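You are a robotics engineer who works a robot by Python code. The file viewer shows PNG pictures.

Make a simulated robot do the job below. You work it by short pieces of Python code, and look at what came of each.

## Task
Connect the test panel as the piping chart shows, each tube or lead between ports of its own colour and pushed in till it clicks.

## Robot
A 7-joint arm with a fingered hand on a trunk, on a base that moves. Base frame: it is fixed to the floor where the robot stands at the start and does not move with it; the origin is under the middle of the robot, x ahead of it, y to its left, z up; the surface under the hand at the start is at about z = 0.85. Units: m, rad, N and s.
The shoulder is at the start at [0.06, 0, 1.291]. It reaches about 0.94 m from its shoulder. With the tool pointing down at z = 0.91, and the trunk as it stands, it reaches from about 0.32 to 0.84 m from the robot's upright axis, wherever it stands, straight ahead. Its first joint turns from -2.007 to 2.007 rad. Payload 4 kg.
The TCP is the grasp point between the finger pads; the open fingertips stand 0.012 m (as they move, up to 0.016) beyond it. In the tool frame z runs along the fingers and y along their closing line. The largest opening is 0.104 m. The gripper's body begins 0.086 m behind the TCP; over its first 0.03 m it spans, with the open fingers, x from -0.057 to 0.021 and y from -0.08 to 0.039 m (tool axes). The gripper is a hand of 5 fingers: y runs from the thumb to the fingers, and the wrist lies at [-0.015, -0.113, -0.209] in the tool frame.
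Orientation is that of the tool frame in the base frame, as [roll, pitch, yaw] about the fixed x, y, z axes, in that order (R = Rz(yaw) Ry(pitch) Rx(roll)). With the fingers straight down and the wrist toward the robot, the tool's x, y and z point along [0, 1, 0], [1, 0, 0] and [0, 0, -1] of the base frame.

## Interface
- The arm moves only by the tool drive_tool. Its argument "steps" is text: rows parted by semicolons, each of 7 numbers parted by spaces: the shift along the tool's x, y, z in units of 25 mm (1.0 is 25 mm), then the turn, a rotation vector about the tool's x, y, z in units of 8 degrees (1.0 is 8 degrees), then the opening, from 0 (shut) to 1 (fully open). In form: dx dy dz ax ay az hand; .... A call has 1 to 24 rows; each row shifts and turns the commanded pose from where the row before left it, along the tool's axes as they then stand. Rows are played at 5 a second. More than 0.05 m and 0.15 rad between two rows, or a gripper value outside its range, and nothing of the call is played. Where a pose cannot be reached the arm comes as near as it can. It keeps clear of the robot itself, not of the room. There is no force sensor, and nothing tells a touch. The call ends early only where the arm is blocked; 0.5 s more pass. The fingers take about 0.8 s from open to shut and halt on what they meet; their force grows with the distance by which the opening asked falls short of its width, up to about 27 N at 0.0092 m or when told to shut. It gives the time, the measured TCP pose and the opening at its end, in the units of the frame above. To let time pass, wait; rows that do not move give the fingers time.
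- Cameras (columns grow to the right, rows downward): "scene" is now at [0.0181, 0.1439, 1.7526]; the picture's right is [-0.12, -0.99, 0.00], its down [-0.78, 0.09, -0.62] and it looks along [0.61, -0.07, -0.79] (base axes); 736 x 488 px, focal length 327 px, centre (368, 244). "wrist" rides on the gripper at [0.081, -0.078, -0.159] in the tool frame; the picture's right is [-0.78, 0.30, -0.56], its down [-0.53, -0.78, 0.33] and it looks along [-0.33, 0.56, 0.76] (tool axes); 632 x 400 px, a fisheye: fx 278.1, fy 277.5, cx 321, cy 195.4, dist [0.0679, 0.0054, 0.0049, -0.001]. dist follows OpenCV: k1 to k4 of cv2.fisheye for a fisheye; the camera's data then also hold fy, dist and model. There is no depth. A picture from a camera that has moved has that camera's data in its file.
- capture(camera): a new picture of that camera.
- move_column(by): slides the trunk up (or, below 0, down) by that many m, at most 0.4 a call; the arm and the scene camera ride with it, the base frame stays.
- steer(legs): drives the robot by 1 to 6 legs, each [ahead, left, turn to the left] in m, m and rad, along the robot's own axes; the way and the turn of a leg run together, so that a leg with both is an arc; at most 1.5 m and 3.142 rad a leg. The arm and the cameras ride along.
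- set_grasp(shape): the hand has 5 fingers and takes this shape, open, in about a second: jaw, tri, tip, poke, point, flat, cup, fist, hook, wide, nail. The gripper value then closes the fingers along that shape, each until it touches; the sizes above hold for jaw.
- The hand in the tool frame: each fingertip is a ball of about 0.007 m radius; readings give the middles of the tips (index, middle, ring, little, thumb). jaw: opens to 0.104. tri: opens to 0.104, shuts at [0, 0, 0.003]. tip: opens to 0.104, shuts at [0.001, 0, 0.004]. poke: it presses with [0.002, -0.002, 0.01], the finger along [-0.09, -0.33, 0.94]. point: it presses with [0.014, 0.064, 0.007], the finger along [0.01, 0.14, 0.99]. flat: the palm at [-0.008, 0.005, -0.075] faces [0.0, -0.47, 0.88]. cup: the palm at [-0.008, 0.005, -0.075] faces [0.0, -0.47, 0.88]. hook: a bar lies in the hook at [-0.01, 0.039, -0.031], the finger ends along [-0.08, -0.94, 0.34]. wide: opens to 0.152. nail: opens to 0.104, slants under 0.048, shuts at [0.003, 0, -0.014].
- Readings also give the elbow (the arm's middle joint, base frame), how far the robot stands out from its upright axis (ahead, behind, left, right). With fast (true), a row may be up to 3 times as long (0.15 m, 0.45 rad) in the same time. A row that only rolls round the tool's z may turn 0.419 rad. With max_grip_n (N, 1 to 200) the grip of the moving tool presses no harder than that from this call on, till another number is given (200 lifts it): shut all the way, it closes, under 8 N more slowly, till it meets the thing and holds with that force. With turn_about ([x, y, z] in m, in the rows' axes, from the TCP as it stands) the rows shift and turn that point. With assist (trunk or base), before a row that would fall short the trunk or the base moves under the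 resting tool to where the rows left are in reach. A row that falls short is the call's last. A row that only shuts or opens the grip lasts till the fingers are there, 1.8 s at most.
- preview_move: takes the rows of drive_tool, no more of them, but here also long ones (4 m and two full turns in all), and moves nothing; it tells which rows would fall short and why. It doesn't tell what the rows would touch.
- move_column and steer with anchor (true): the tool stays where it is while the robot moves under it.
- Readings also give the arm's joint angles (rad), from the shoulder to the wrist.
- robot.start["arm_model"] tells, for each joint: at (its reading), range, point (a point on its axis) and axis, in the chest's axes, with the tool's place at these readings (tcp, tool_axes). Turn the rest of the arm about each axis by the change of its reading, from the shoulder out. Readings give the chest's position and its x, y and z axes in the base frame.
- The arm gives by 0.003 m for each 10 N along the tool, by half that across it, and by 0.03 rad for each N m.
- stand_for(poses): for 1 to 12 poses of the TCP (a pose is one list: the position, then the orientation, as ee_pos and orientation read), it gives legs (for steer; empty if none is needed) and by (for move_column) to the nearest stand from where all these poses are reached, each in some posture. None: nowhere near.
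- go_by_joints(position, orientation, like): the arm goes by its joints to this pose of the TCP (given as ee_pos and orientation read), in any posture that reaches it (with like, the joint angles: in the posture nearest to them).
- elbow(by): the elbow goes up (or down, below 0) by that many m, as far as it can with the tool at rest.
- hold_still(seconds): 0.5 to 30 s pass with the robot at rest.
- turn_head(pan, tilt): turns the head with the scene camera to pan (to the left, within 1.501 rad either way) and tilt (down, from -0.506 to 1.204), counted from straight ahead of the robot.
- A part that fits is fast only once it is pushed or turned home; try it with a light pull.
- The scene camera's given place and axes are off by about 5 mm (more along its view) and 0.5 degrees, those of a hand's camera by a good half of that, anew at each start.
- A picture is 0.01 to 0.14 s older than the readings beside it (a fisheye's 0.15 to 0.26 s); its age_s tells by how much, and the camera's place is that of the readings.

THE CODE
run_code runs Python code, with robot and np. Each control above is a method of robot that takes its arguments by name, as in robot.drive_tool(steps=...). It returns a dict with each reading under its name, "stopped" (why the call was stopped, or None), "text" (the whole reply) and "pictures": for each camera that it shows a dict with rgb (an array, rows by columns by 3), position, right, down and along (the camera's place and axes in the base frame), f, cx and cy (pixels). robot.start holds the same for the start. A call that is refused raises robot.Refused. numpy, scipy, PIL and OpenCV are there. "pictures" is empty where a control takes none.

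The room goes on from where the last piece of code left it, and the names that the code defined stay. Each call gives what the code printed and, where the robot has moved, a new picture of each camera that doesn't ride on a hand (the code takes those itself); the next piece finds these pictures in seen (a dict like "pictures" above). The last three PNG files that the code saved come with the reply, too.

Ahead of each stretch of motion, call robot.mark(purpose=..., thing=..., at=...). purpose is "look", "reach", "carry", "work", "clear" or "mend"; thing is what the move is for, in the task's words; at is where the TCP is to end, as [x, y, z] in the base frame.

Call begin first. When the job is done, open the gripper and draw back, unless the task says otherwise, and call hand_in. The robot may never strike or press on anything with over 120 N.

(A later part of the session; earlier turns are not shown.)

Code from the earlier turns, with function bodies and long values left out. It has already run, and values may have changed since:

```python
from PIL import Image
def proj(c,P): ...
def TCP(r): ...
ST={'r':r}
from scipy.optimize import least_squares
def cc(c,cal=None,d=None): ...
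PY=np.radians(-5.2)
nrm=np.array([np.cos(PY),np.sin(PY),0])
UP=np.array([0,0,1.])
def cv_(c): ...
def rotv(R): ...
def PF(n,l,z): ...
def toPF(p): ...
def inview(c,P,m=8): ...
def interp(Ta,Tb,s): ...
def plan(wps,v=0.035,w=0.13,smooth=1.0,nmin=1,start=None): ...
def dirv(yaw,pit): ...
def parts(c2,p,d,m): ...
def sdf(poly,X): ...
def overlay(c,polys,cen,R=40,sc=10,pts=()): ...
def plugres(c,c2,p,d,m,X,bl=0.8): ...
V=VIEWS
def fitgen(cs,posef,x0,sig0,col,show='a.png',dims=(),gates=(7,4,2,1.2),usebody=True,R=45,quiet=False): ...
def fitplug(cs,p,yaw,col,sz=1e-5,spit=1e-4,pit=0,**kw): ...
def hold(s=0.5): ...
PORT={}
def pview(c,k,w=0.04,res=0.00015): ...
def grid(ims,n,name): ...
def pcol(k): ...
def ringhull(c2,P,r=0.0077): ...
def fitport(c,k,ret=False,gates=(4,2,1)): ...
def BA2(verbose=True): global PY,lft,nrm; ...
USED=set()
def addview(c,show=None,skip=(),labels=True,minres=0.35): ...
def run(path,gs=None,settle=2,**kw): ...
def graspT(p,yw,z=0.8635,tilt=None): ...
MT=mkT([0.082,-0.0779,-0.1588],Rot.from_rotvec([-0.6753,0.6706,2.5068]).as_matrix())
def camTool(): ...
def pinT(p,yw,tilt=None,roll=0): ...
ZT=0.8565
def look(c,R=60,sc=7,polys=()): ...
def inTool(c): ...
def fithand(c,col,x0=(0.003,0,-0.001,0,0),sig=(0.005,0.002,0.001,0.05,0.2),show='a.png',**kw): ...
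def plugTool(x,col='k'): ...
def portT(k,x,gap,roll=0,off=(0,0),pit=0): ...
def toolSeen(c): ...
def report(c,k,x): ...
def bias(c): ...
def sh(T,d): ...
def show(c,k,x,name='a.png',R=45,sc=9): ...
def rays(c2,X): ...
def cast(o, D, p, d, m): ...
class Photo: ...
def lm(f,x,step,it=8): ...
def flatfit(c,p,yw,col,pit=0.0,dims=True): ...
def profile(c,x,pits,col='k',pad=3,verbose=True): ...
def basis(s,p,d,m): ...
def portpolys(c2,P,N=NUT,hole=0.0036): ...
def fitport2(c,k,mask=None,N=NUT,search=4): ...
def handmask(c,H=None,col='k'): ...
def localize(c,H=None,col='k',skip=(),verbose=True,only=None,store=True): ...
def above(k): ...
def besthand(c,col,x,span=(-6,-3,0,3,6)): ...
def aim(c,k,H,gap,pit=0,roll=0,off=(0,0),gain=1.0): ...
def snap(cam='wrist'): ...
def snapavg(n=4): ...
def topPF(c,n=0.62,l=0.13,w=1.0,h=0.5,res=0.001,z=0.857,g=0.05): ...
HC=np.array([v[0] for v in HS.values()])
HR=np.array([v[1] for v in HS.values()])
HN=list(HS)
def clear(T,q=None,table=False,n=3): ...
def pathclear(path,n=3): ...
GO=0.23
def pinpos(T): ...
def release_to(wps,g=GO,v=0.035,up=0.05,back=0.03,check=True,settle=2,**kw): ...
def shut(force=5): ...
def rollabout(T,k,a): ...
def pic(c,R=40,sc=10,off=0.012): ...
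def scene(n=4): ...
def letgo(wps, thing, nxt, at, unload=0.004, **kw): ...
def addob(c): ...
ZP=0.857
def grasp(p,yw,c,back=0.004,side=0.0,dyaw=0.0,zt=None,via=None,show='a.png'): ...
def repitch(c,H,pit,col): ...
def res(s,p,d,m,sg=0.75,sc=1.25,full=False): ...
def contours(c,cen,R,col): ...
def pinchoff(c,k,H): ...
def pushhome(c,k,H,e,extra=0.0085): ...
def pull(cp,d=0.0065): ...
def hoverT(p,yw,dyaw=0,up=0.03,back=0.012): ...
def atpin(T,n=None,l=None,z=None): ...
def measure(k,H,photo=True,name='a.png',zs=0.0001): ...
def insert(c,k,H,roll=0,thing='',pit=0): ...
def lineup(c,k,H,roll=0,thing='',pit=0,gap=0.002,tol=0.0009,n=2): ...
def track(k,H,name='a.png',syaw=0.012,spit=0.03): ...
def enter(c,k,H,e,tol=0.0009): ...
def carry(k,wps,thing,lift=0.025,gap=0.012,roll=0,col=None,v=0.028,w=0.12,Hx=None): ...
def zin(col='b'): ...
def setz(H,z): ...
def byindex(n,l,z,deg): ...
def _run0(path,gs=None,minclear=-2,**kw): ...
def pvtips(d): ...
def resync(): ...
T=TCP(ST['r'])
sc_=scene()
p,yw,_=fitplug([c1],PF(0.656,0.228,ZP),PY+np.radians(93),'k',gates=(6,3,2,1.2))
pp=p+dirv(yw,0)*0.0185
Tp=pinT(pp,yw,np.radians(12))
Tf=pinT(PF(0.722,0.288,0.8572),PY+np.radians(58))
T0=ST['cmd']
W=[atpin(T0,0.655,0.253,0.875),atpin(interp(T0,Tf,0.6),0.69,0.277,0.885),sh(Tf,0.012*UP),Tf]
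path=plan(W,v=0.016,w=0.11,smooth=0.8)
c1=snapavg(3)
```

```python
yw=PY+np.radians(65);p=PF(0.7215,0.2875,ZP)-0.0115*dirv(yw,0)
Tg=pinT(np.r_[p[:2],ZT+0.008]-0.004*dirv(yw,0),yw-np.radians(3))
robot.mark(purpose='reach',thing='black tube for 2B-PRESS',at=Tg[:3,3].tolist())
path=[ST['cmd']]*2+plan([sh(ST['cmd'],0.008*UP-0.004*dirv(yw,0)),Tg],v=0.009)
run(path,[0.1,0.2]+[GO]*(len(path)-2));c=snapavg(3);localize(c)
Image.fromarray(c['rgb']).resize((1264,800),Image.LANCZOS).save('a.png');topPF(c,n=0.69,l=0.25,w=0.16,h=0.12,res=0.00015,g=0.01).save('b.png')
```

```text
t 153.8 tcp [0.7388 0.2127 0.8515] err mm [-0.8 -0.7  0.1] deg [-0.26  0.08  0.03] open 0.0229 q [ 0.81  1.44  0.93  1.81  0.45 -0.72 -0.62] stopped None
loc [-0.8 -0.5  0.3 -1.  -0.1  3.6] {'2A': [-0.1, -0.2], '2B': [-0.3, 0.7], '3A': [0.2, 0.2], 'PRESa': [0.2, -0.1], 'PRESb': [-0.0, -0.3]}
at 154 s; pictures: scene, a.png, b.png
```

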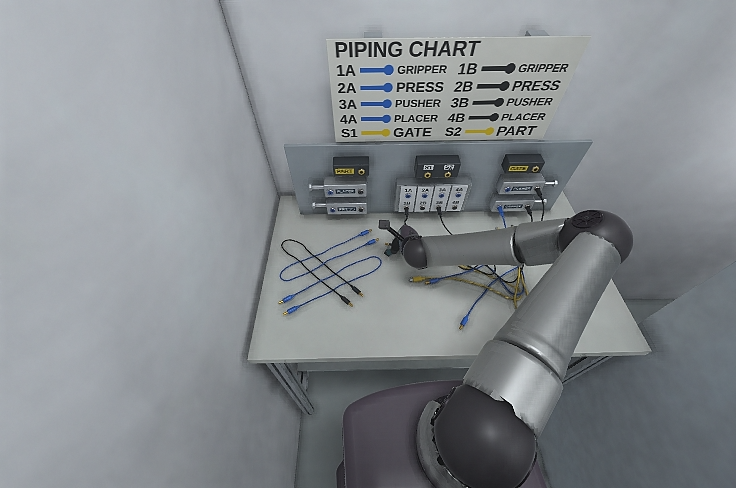

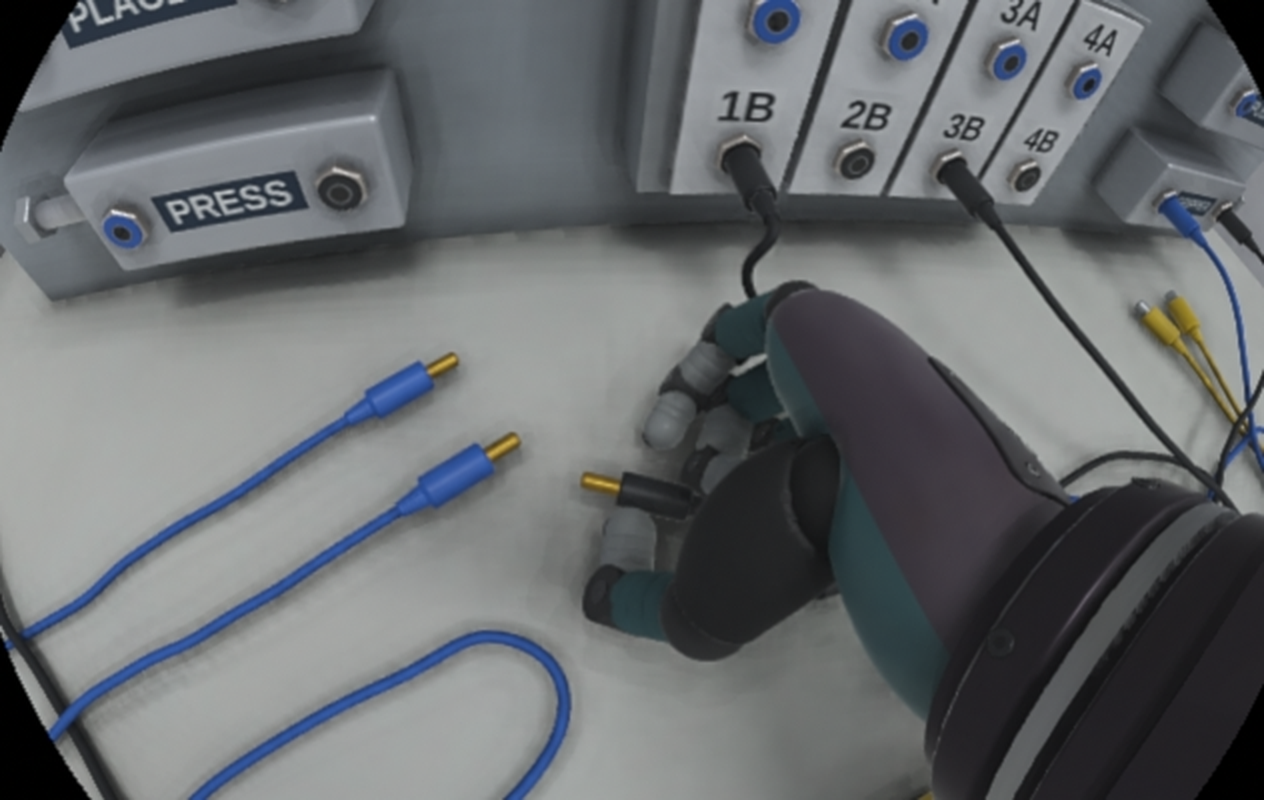

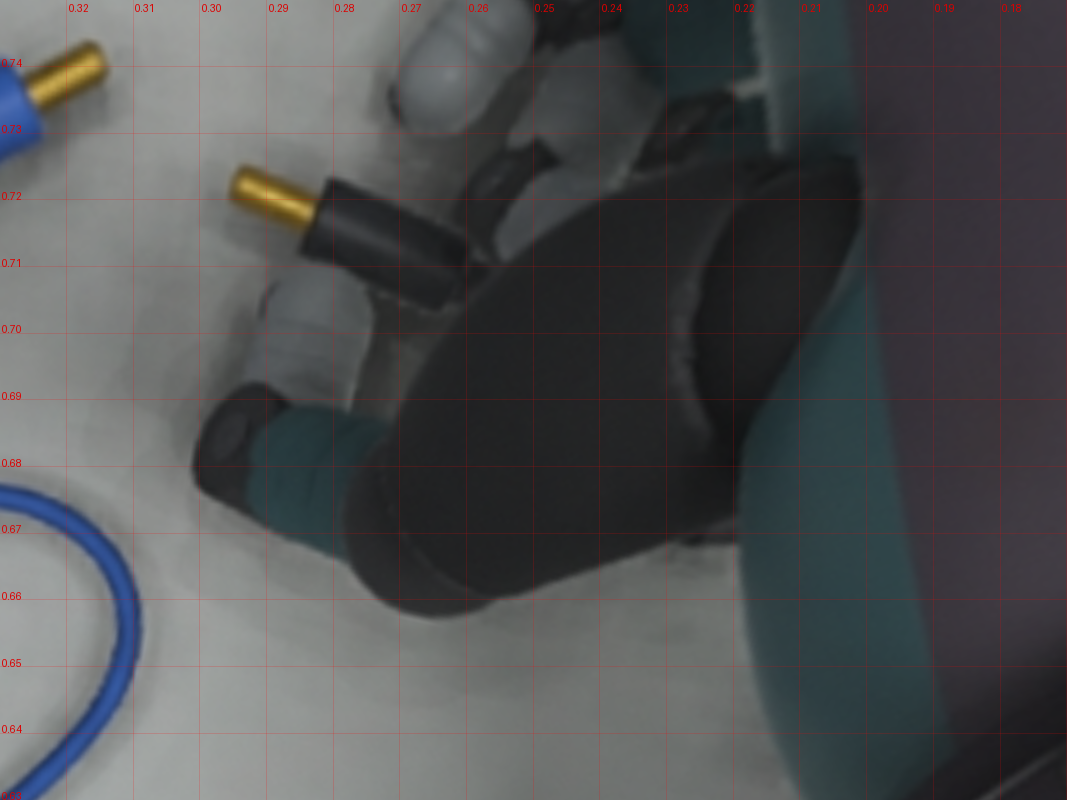

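```python
p,yw,_=fitplug([c],PF(0.713,0.2725,ZP),PY+np.radians(67),'k',gates=(10,6,3,2,1.2));print(toPF(p),np.degrees(yw-PY))
Tg,c1=grasp(p,yw,c,dyaw=np.radians(-3),side=0.001,via=0.004*UP,show='b.png')
```

```text
plug [0.7344 0.2084 0.857 ] yaw 61.7 pitch 0.0 sd mm [0.06 0.07 0.01] deg [0.3 0. ] [(98, 228)]
[0.7131 0.2724 0.857 ] 66.80560133374314
clear [(27, 'plug1B', 'iMCP', 0), (56, 'valve', 'iPIP', 0), (64, 'vbase', 'iPIP', 0)]
t 154.8 tcp [0.7358 0.2104 0.8439] err mm [0.5 0.7 0.5] deg [-0.12 -0.02  0.12] open 0.0238 q [ 0.82  1.45  0.92  1.8   0.42 -0.68 -0.63] stopped None
pinch z 0.8570 [0.0032, 0.0188, -0.0142] [0.0038, -0.0206, -0.0155]
at 155 s; pictures: scene, a.png, b.png
```

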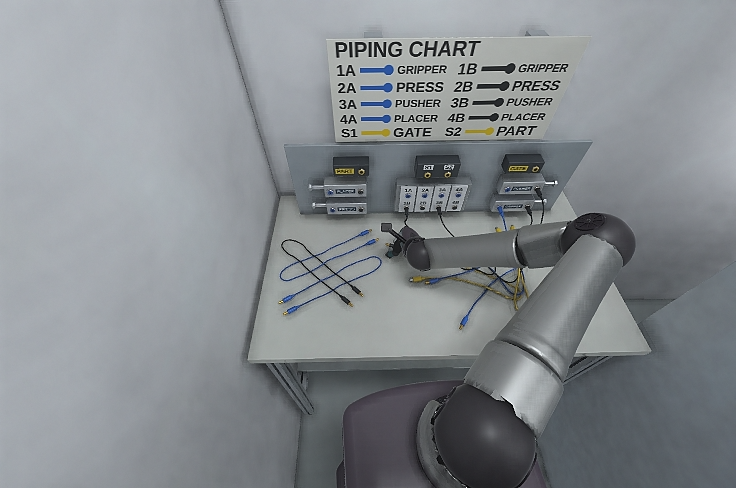

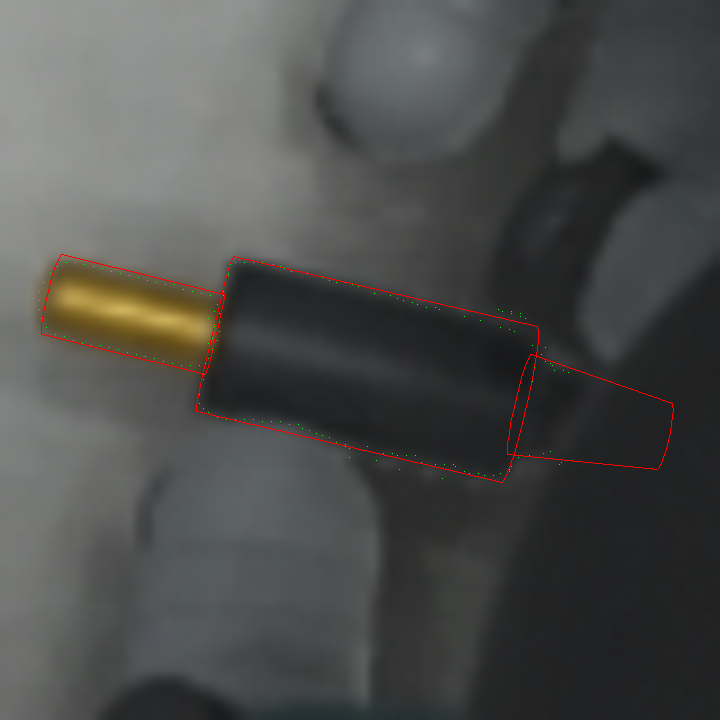

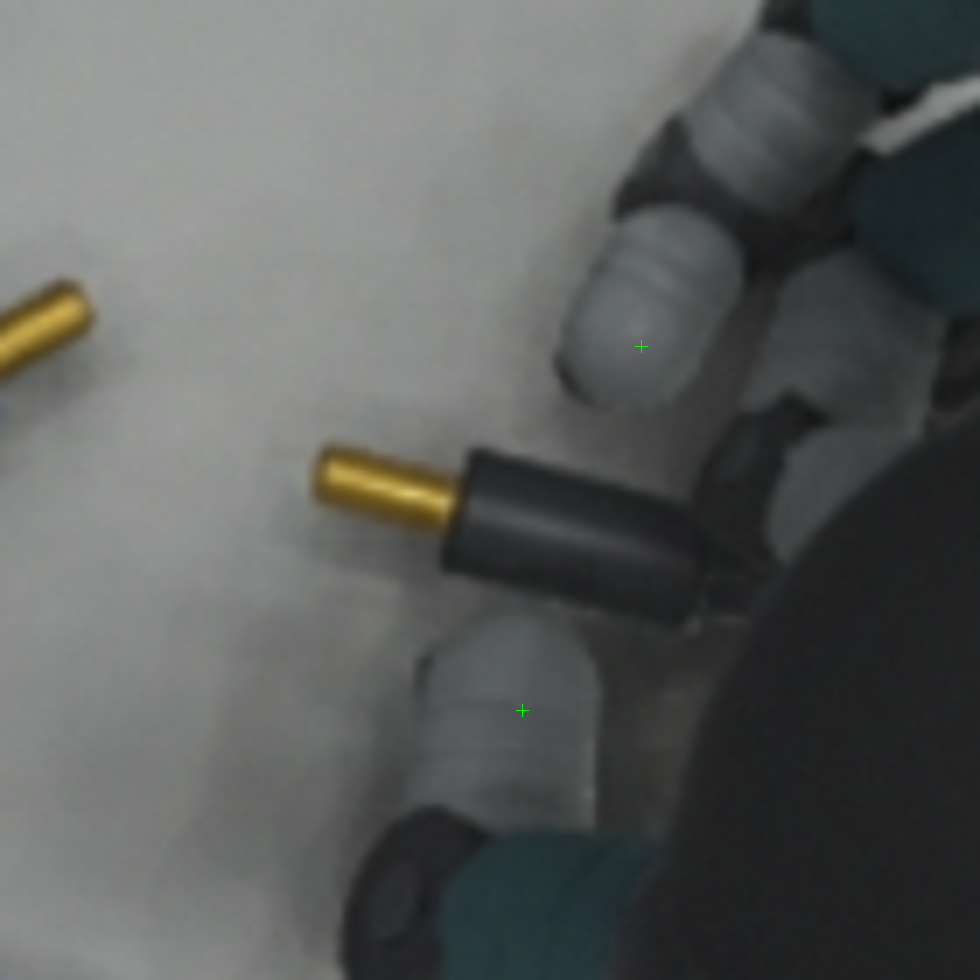

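```python
run([sh(ST['cmd'],-0.002*dirv(yw,0))],settle=0);shut()
k='2B';ROLL=np.radians(2)
c,H,e=carry(k,[(0.25,0.705,0.25,0.92),(0.8,0.715,0.185,0.935)],'black tube to 2B',roll=ROLL)
Image.fromarray(c['rgb']).resize((1264,800),Image.LANCZOS).save('b.png')
```

```text
t 155.4 tcp [0.7351 0.2089 0.8435] err mm [0.7 0.9 0.1] deg [-0.06  0.07  0.12] open 0.0248 q [ 0.83  1.45  0.93  1.8   0.43 -0.68 -0.65] stopped None
t 156.2 tcp [0.7356 0.2079 0.8448] err mm [ 1.2 -0.1  1.4] deg [-0.06  0.07  0.12] open 0.011 q [ 0.83  1.45  0.93  1.8   0.43 -0.68 -0.65] stopped None
[0.0045, 0.0116, -0.0151] [0.0031, -0.0151, -0.0152]
end clear [(4, 'plug1B', 'tIP'), (5, 'plug3B', 'iPIP'), (9, 'valve', 'tIP')]
[(6, 'plug1B', 'tIP', 14), (10, 'plug3B', 'iDIP', 14), (20, 'plug1B', 'iPIP', 3)] 15
t 159.7 tcp [0.7846 0.1061 0.9054] err mm [-1.4  0.2 -1.2] deg [-0.    0.19  0.13] open 0.0064 q [ 0.57  1.41  1.07  1.44  1.14 -1.47 -0.29] stopped None
in hand mm [ 1.5  0.6 -1.8] yaw,pitch [5.8 4.4] sd [0.1 0.1 0.1] [0.6 1.2] tip [25.2  3.   0. ] [(103, 142)] tips [[2.4, -9.5, 0.4], [-0.1, 12.7, 0.9]]
photo {-2: 31.0, 1: 3.0, 4: 0.0, 7: 36.0, 10: 71.0} -> mm [ 1.5  0.6 -1.8] yaw,pitch [5.7 2.6]
loc [ 1.6  0.1  1.  -2.4  4.8 -1.9] {'2B': [0.4, 0.1]}
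tip rel. port (n,l,z) mm [-18.9   0.4  -1.6] dir yaw,pitch [ 1.7 -1.7] seen-cmd [-4.6  0.6 -1.1] [-0.03  0.39 -0.01]
at 160 s; pictures: scene, a.png, b.png
```

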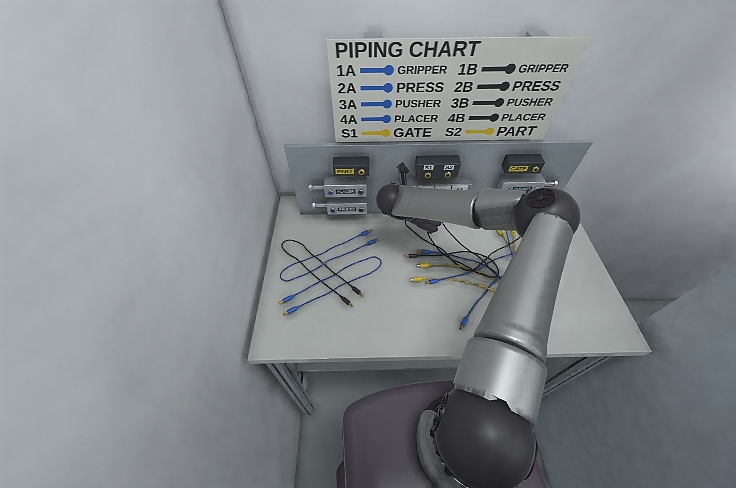

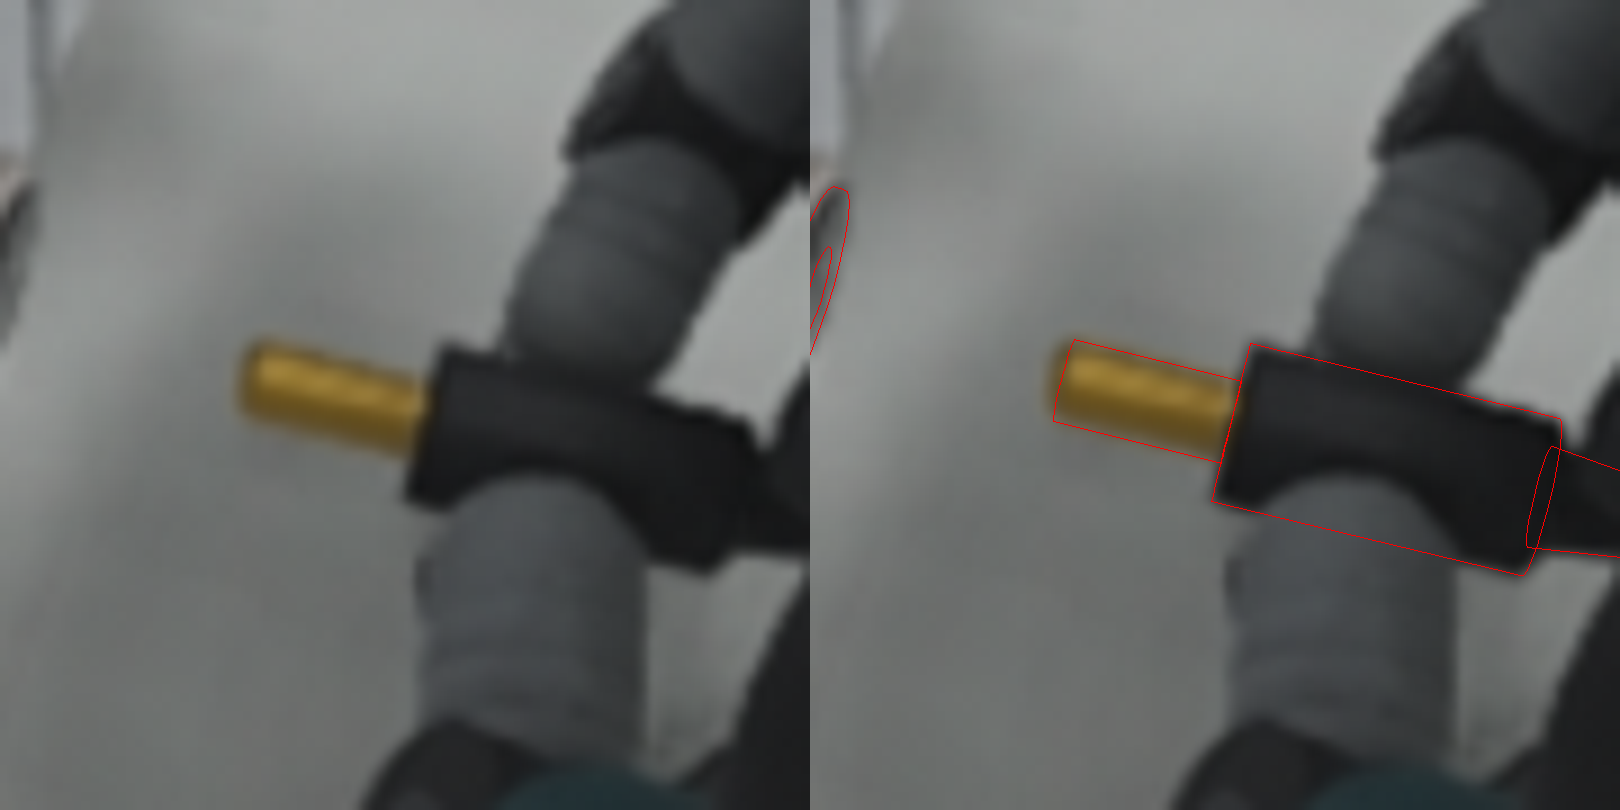

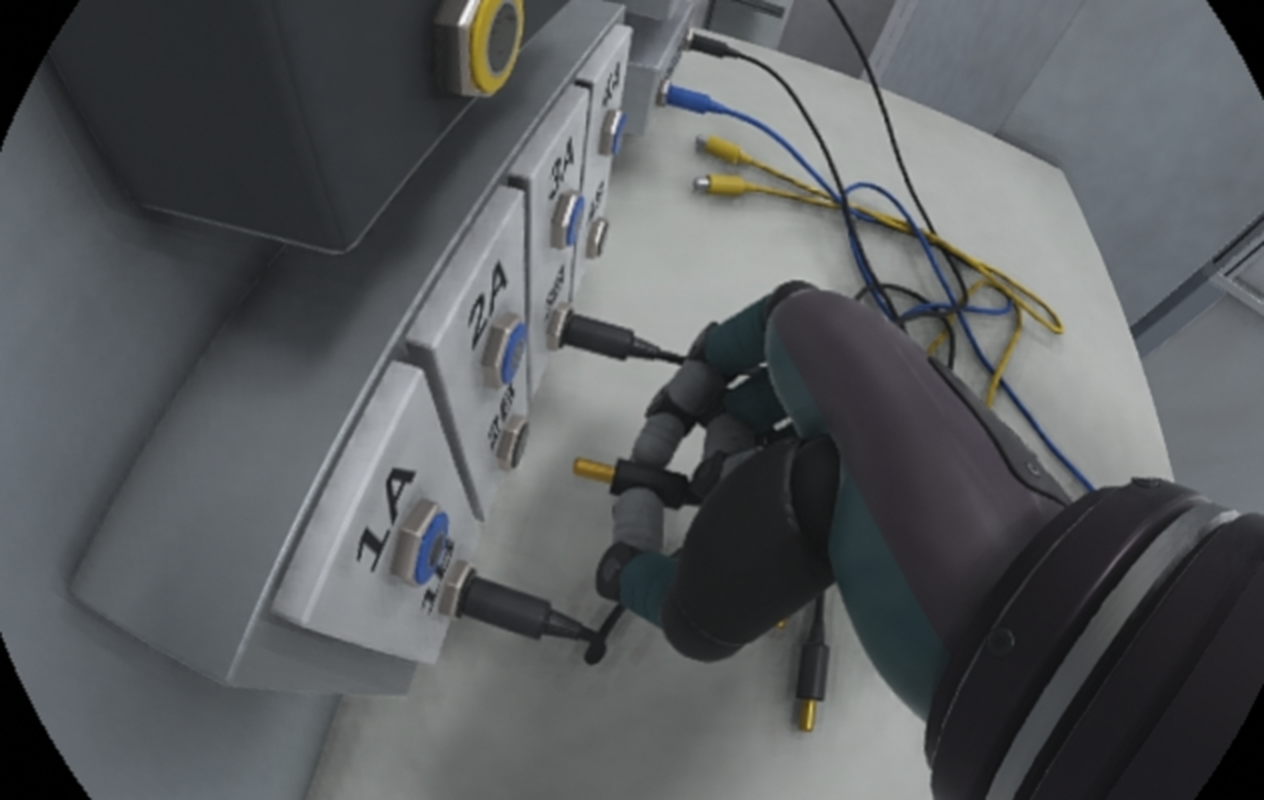

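```python
c2=cv_(c);polys=[ringhull(c2,PORT[k_]) for k_ in('1A','2A','3A','2B','S2','4B','4A')]
overlay(c,polys,proj(c2,PORT['2A']),150,4).save('a.png')
```

```text
at 160 s; pictures: a.png
```

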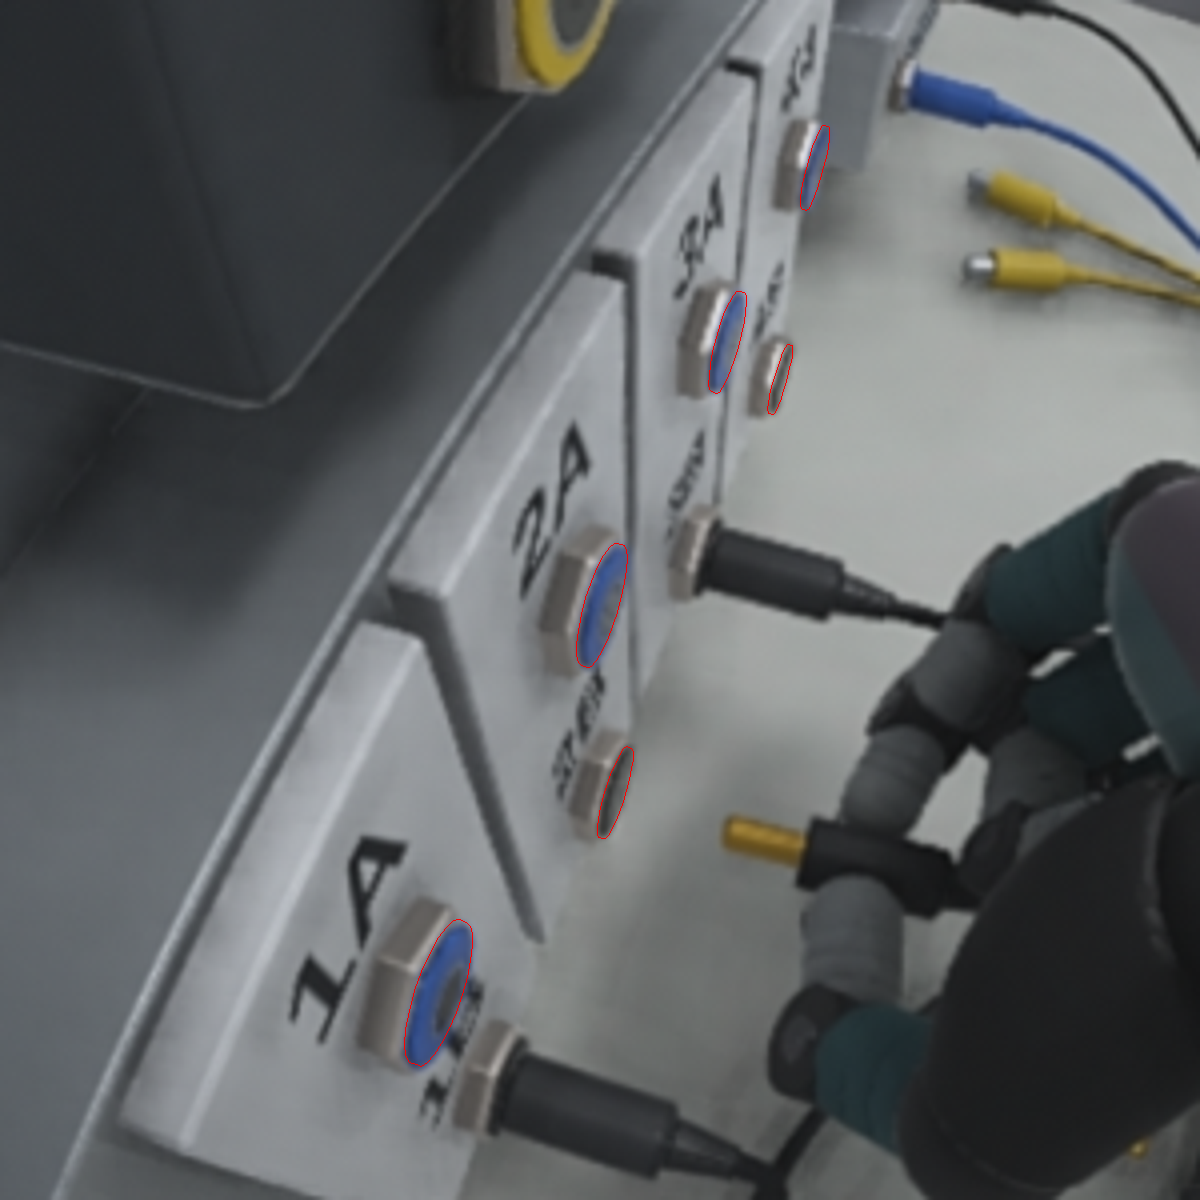

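```python
d_keep=c['d'].copy();mk=handmask(c,H,'k')
for k_ in('1A','2A','3A','4A','2B','4B'):
    r=fitport2(c,k_,mk);print(k_,None if not r else (np.round(proj(cv_(c),PORT[k_])-r[0],2),r[2]))
print([(v['id'],np.round(v['d']*1000,1).tolist()) for v in V[-40:] if 'd' in v and v['cam']=='wrist' and toPF(v['position'])[0]>0.75])
```

```text
1A (array([ 0.5 , -1.05]), (np.float64(0.5308630109893442), np.float64(11.395580406859317)))
2A (array([ 0.53, -0.74]), (np.float64(0.41655134730379345), np.float64(9.147071745058685)))
3A (array([0.77, 0.15]), (np.float64(0.5209132718061095), np.float64(11.036756022021457)))
4A (array([0.77, 0.14]), (np.float64(0.5077374550479804), np.float64(10.205390638018587)))
2B (array([0.37, 0.12]), (np.float64(0.3855813272825458), np.float64(8.240771528917403)))
4B (array([0.13, 0.26]), (np.float64(0.3885977644547083), np.float64(8.842348065170698)))
[(42, [-0.1, 0.9, 0.2, -2.9, 0.1, -1.1]), (43, [0.5, 1.0, 0.8, -0.6, 3.3, -1.1]), (44, [1.3, 0.2, 0.7, 0.6, 2.9, 1.9]), (50, [-0.0, 1.5, 0.1, -1.9, 1.8, -0.7]), (51, [1.0, -0.5, 1.0, -1.3, 0.0, 0.7]), (52, [0.5, 0.1, -0.0, -1.8, -0.6, -1.3]), (54, [1.6, 0.4, -0.5, -2.5, 3.8, -0.6]), (55, [1.1, 0.5, -0.2, -2.9, -1.4, 0.2]), (56, [0.8, 0.7, 0.1, -4.3, -0.1, 0.3]), (57, [0.0, 0.8, 0.2, -1.5, -0.1, 0.5]), (63, [0.7, 0.4, -0.1, -3.8, 3.0, -1.6]), (64, [-0.6, -0.3, 0.7, -1.5, 2.0, -1.2]), (65, [0.8, 0.8, -0.2, -1.4, 0.6, -0.7]), (79, [1.6, 0.1, 1.0, -2.4, 4.8, -1.9])]
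at 160 s; pictures: none, as the robot has not moved
```

```python
def localize(c,H=None,col='k',skip=(),verbose=True,only=None,store=True):
    c.pop('d',None);mk=handmask(c,H,col);ob=[]
    Tr=TCP(c['r'])@MT;d0=np.r_[c['R0'].T@(Tr[:3,3]-c['position']),rotv(c['R0'].T@Tr[:3,:3])]/2
    c['d']=d0
    for it in range(2):
        for k in PORT:
            if any(o[0]==k for o in ob):continue
            if k in USED or k in skip or not inview(c,PORT[k],6) or np.linalg.norm(PORT[k]-c['position'])>(0.27 if not only else 0.2):continue
            if only and k not in only and np.linalg.norm(PORT[k]-PORT[only[0]])>0.1:continue
            if not mk(proj(cv_(c),PORT[k])[None])[0] and not(only and k==only[0]):continue
            v=cv_(c)['position']-PORT[k]
            if abs(v@nrm)<0.12*np.linalg.norm(v) and not(only and k in only):continue
            r=fitport2(c,k,mk)
            if r and r[2][0]<0.75:ob.append((k,r[0],r[3],r[2][0]))
        if not ob:break
        P=np.array([PORT[o[0]] for o in ob]);U=np.array([o[1] for o in ob]);S=np.array([0.35 if not only else 0.25 if o[0]==only[0] else 0.5 if o[0] in only else 0.9 for o in ob])[:,None]
        def f(d):
            r=((proj(cc(c,d=d*1e-3),P).reshape(-1,2)-U)/S).ravel();return np.r_[np.sign(r)*np.sqrt(4*np.log1p(r**2/4)),(d[:3]-d0[:3]*1e3)/0.7,(d[3:]-d0[3:]*1e3)/2.5]
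        c['d']=least_squares(f,d0*1e3,loss='linear').x*1e-3
        if not only:break
    c['ob']=ob
    if verbose:print('loc',np.round(c['d']*1000,1),{o[0]:np.round(proj(cv_(c),PORT[o[0]])-o[1],1).tolist() for o in ob})
    return ob
localize(c,H,'k',only=[k]+above(k));e=report(c,k,H)
c,H,e=lineup(c,k,H,ROLL,'black tube to 2B',gap=0.0015)
```

```text
loc [ 1.8 -0.1  1.  -3.6  4.9 -1.4] {'2B': [0.1, 0.3], '3A': [0.5, 0.3], '1A': [0.0, -0.7], '2A': [0.1, -0.5]}
tip rel. port (n,l,z) mm [-19.1   0.3  -1.6] dir yaw,pitch [ 1.7 -1.7] seen-cmd [-4.8  0.6 -1. ] [ 0.03  0.39 -0.05]
clear [(2, 'plug1B', 'tIP'), (5, 'plug3B', 'iPIP'), (6, 'valve', 'tIP')]
t 161.0 tcp [0.7989 0.1059 0.9058] err mm [-0.2  0.9 -1.9] deg [-0.06  0.32 -0.01] open 0.0064 q [ 0.54  1.42  1.07  1.38  1.14 -1.47 -0.28] stopped None
in hand mm [ 1.4  0.5 -1.8] yaw,pitch [5.  0.8] sd [0.1 0.1 0.1] [0.8 1.8] tip [25.2  2.6 -1.5] [(101, 146)] tips [[2.4, -9.5, 0.4], [-0.1, 12.7, 0.9]]
photo {-5: 63.0, -2: 27.0, 1: 0.0, 4: 5.0, 7: 38.0} -> mm [ 1.5  0.4 -1.8] yaw,pitch [7.3 2. ]
Traceback (most recent call last):
  File "code102", line 25, in <module>
    c,H,e=lineup(c,k,H,ROLL,'black tube to 2B',gap=0.0015)
          ~~~~~~^^^^^^^^^^^^^^^^^^^^^^^^^^^^^^^^^^^^^^^^^^
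  File "code75", line 7, in lineup
    c,H,e=measure(k,H)
          ~~~~~~~^^^^^
  File "code72", line 6, in measure
    localize(c,x,col,only=[k]+above(k));e=report(c,k,x);show(c,k,x,name);return c,x,e
    ~~~~~~~~^^^^^^^^^^^^^^^^^^^^^^^^^^^
  File "code102", line 3, in localize
    Tr=TCP(c['r'])@MT;d0=np.r_[c['R0'].T@(Tr[:3,3]-c['position']),rotv(c['R0'].T@Tr[:3,:3])]/2
                               ~^^^^^^
KeyError: 'R0'
at 161 s; pictures: scene
```

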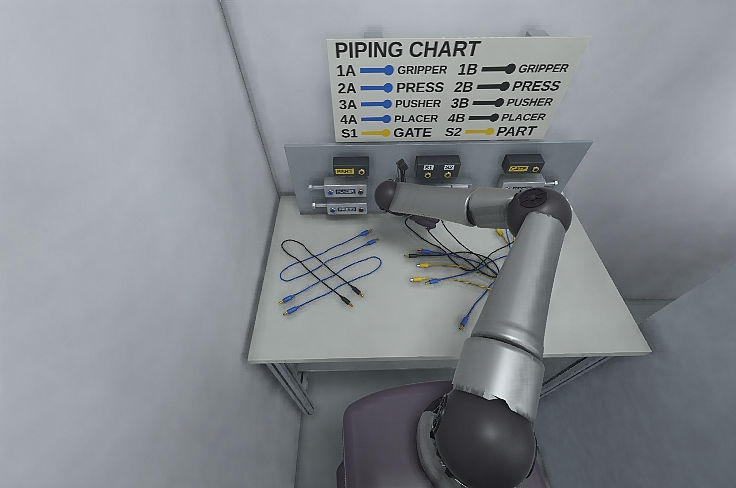

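```python
_loc2=localize
def localize(c,*a,**kw):
    cv_(c);return _loc2(c,*a,**kw)
c,H,e=measure(k,H)
```

```text
in hand mm [ 1.4  0.6 -1.8] yaw,pitch [4.8 0.3] sd [0.1 0.1 0.1] [0.9 1.9] tip [25.2  2.6 -1.7] [(101, 143)] tips [[2.4, -9.5, 0.4], [-0.1, 12.7, 0.9]]
photo {-6: 81.0, -3: 40.0, 0: 16.0, 3: 0.0, 6: 34.0} -> mm [ 1.6  0.5 -1.8] yaw,pitch [7.  2.4]
loc [-0.1 -0.1  0.4 -1.7  2.2 -1.3] {'1A': [0.0, -0.6], '2A': [0.1, -0.9], '2B': [0.0, 0.3]}
tip rel. port (n,l,z) mm [-3.5  1.  -0.3] dir yaw,pitch [ 1.2 -0.5] seen-cmd [-2.1  1.2 -1.3] [ 0.04  0.34 -0.09]
at 161 s; pictures: a.png
```

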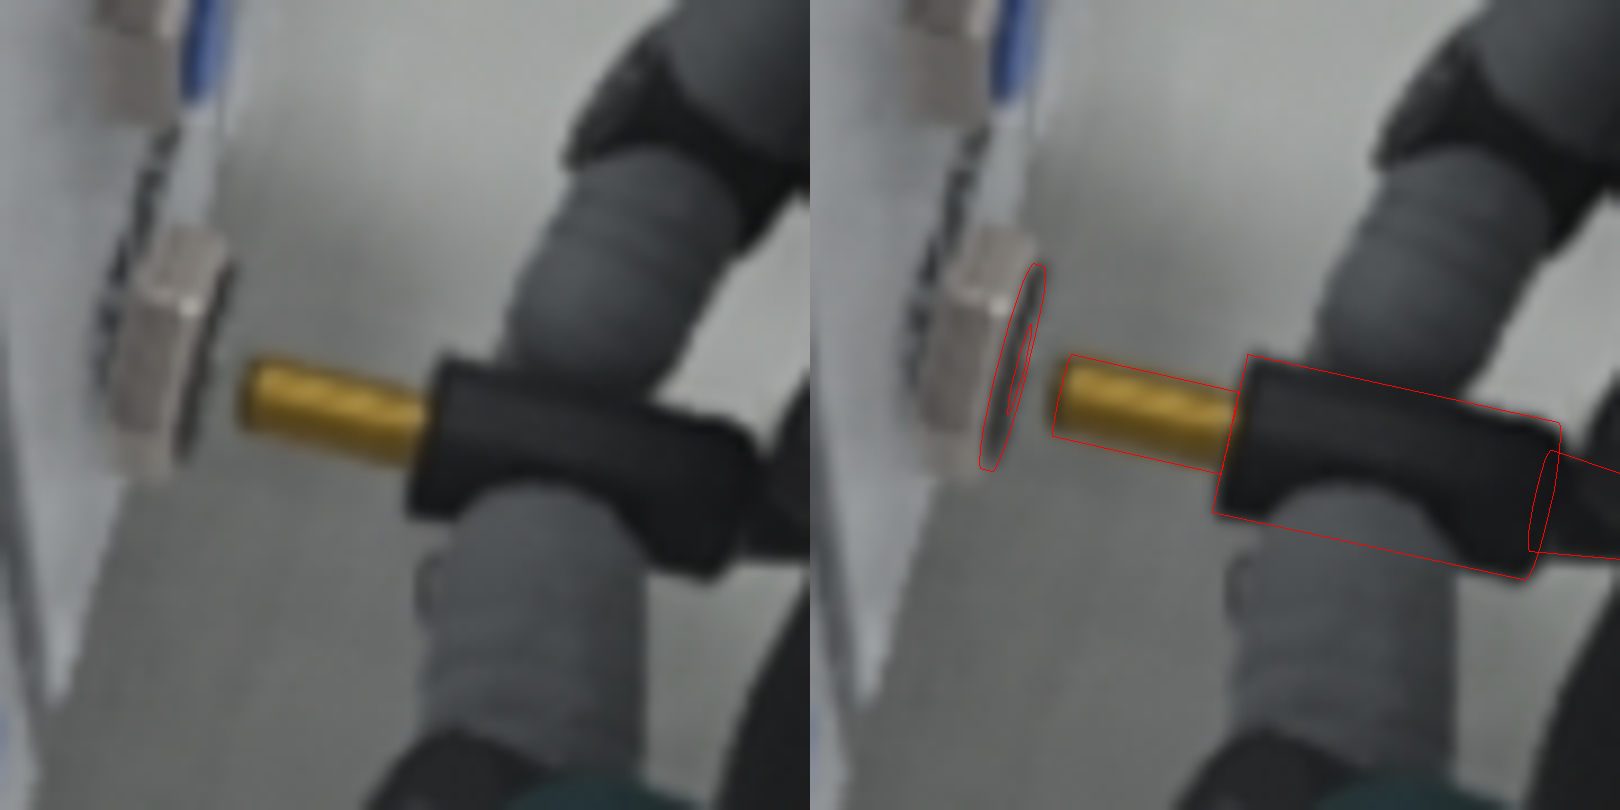

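```python
c,H2,e,ok=enter(c,k,H,e);print(ok)
```

```text
t 161.7 tcp [0.8004 0.1041 0.907 ] err mm [-0.8  0.3 -1. ] deg [-0.06  0.32 -0.01] open 0.0063 q [ 0.54  1.42  1.07  1.36  1.14 -1.46 -0.29] stopped None
in hand mm [ 1.6  0.6 -1.8] yaw,pitch [5.8 2.4] sd [0.1 0.1 0.1] [0.3 0.2] tip [25.3  3.  -0.8] [(100, 149)] tips [[2.4, -9.5, 0.4], [-0.1, 12.7, 0.9]]
loc [ 0.4  0.1 -0.2 -2.7  2.7 -1.1] {'2A': [0.1, -0.7], '2B': [-0.0, 0.2]}
tip rel. port (n,l,z) mm [-0.3 -0.2  0.2] dir yaw,pitch [ 0.1 -0.5] seen-cmd [-1.2  1.4 -1.1] [ 0.04  0.24 -0.01]
t 163.5 tcp [0.805  0.104  0.9066] err mm [-0.   0.5 -1.3] deg [-0.06  0.32  0.11] open 0.0057 q [ 0.53  1.43  1.07  1.35  1.14 -1.46 -0.3 ] stopped None
in hand mm [ 1.   0.5 -1.8] yaw,pitch [4.4 2.4] sd [0.1 0.1 0.1] [0.3 0.2] tip [24.8  2.3 -0.8] [(67, 170)] tips [[1.5, -10.3, 1.1], [0.5, 12.4, 1.6]]
loc [-0.4  0.4 -0.5 -3.   2.4 -1.5] {'2A': [0.1, -0.6], '2B': [-0.0, 0.3]}
tip rel. port (n,l,z) mm [ 2.4 -0.6 -0.4] dir yaw,pitch [-1.2 -0.6] seen-cmd [-1.6  1.5 -1.6] [0.08 0.26 0.07]
True
at 164 s; pictures: scene, a.png, b.png
```

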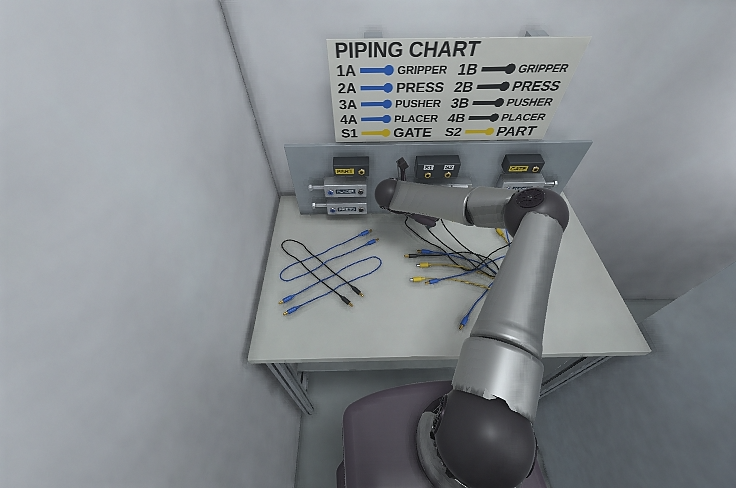

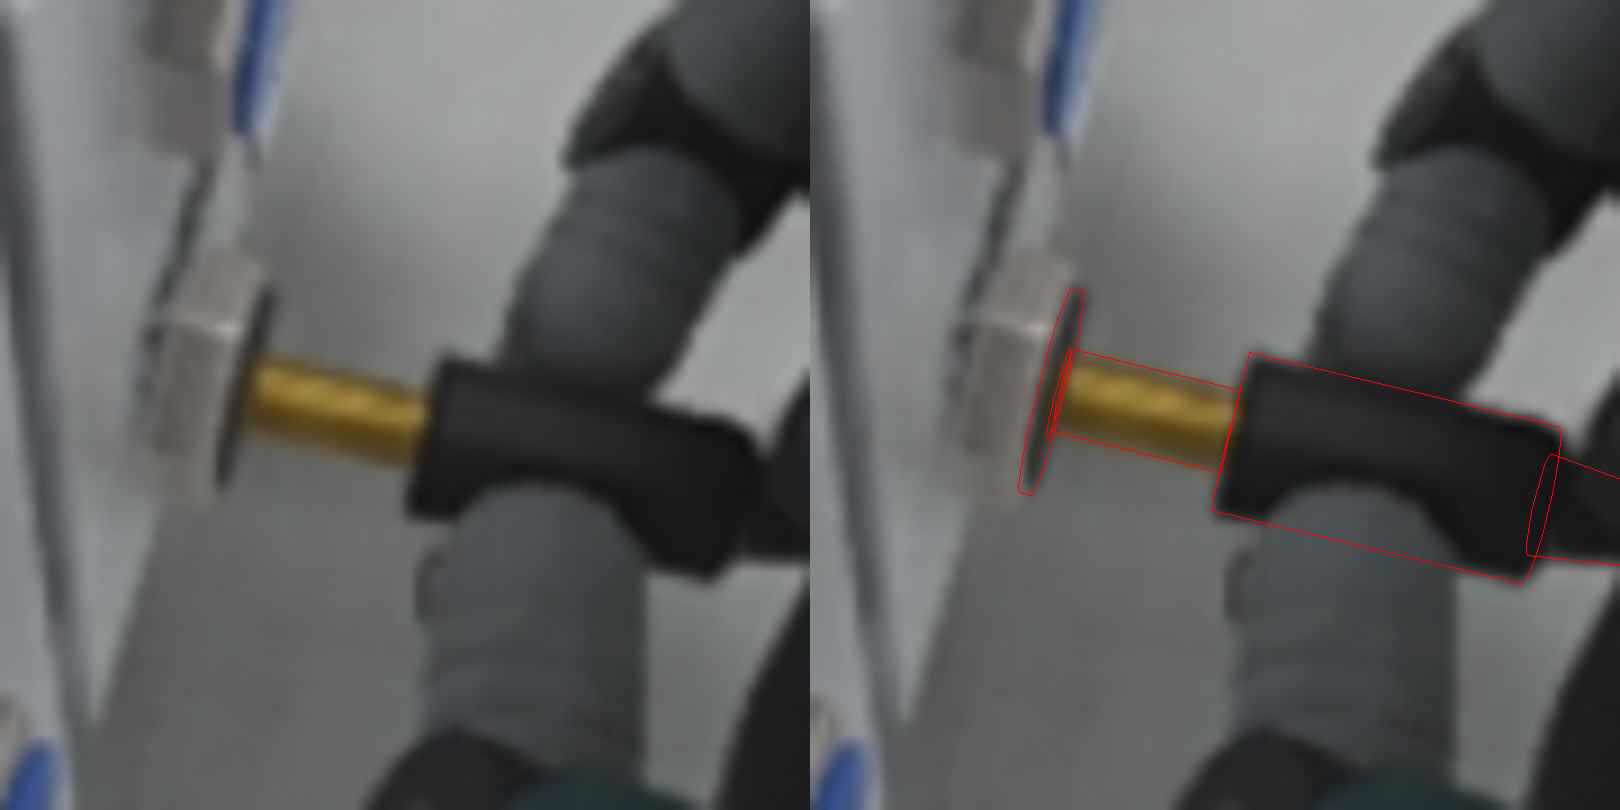

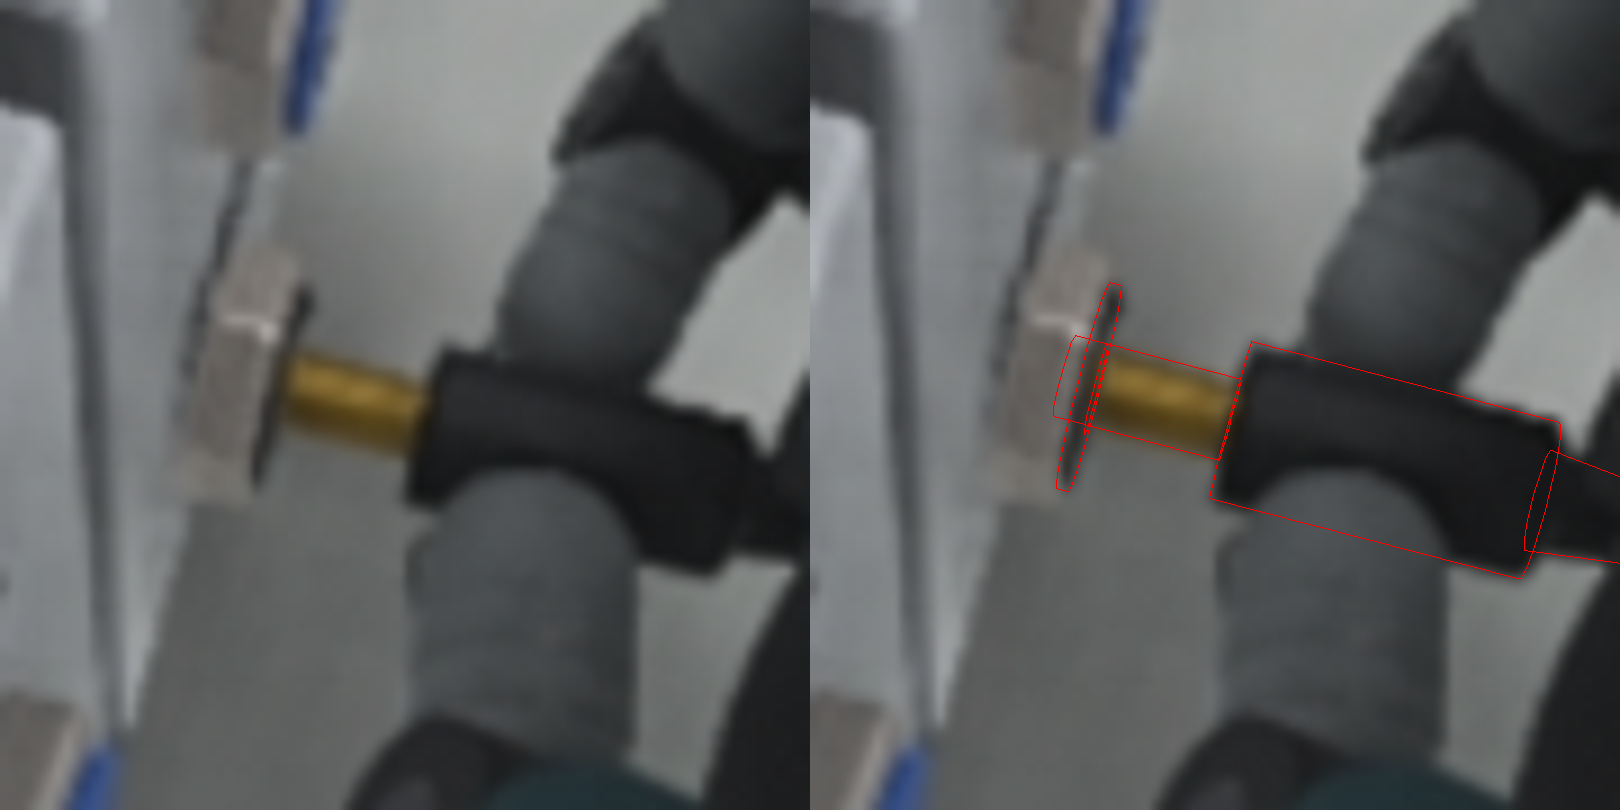

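```python
cp=pushhome(c,k,H2,e); c=pull(cp)
```

```text
pinch off [-2.  -0.  -0.2] push 0.0184508668970417
t 166.0 tcp [0.8166 0.104  0.9071] err mm [-6.8  2.1 -0.9] deg [-0.01  0.31 -0.1 ] open 0.0048 q [ 0.51  1.44  1.06  1.28  1.15 -1.45 -0.33] stopped None
t 167.3 tcp [0.8135 0.1033 0.9059] err mm [ 3.5  0.2 -2.1] deg [0.01 0.13 0.1 ] open 0.0029 q [ 0.53  1.44  1.08  1.32  1.13 -1.46 -0.32] stopped None
push lag 7.0, pull lag 3.5, hand moved -3.0
at 167 s; pictures: scene, a.png
```

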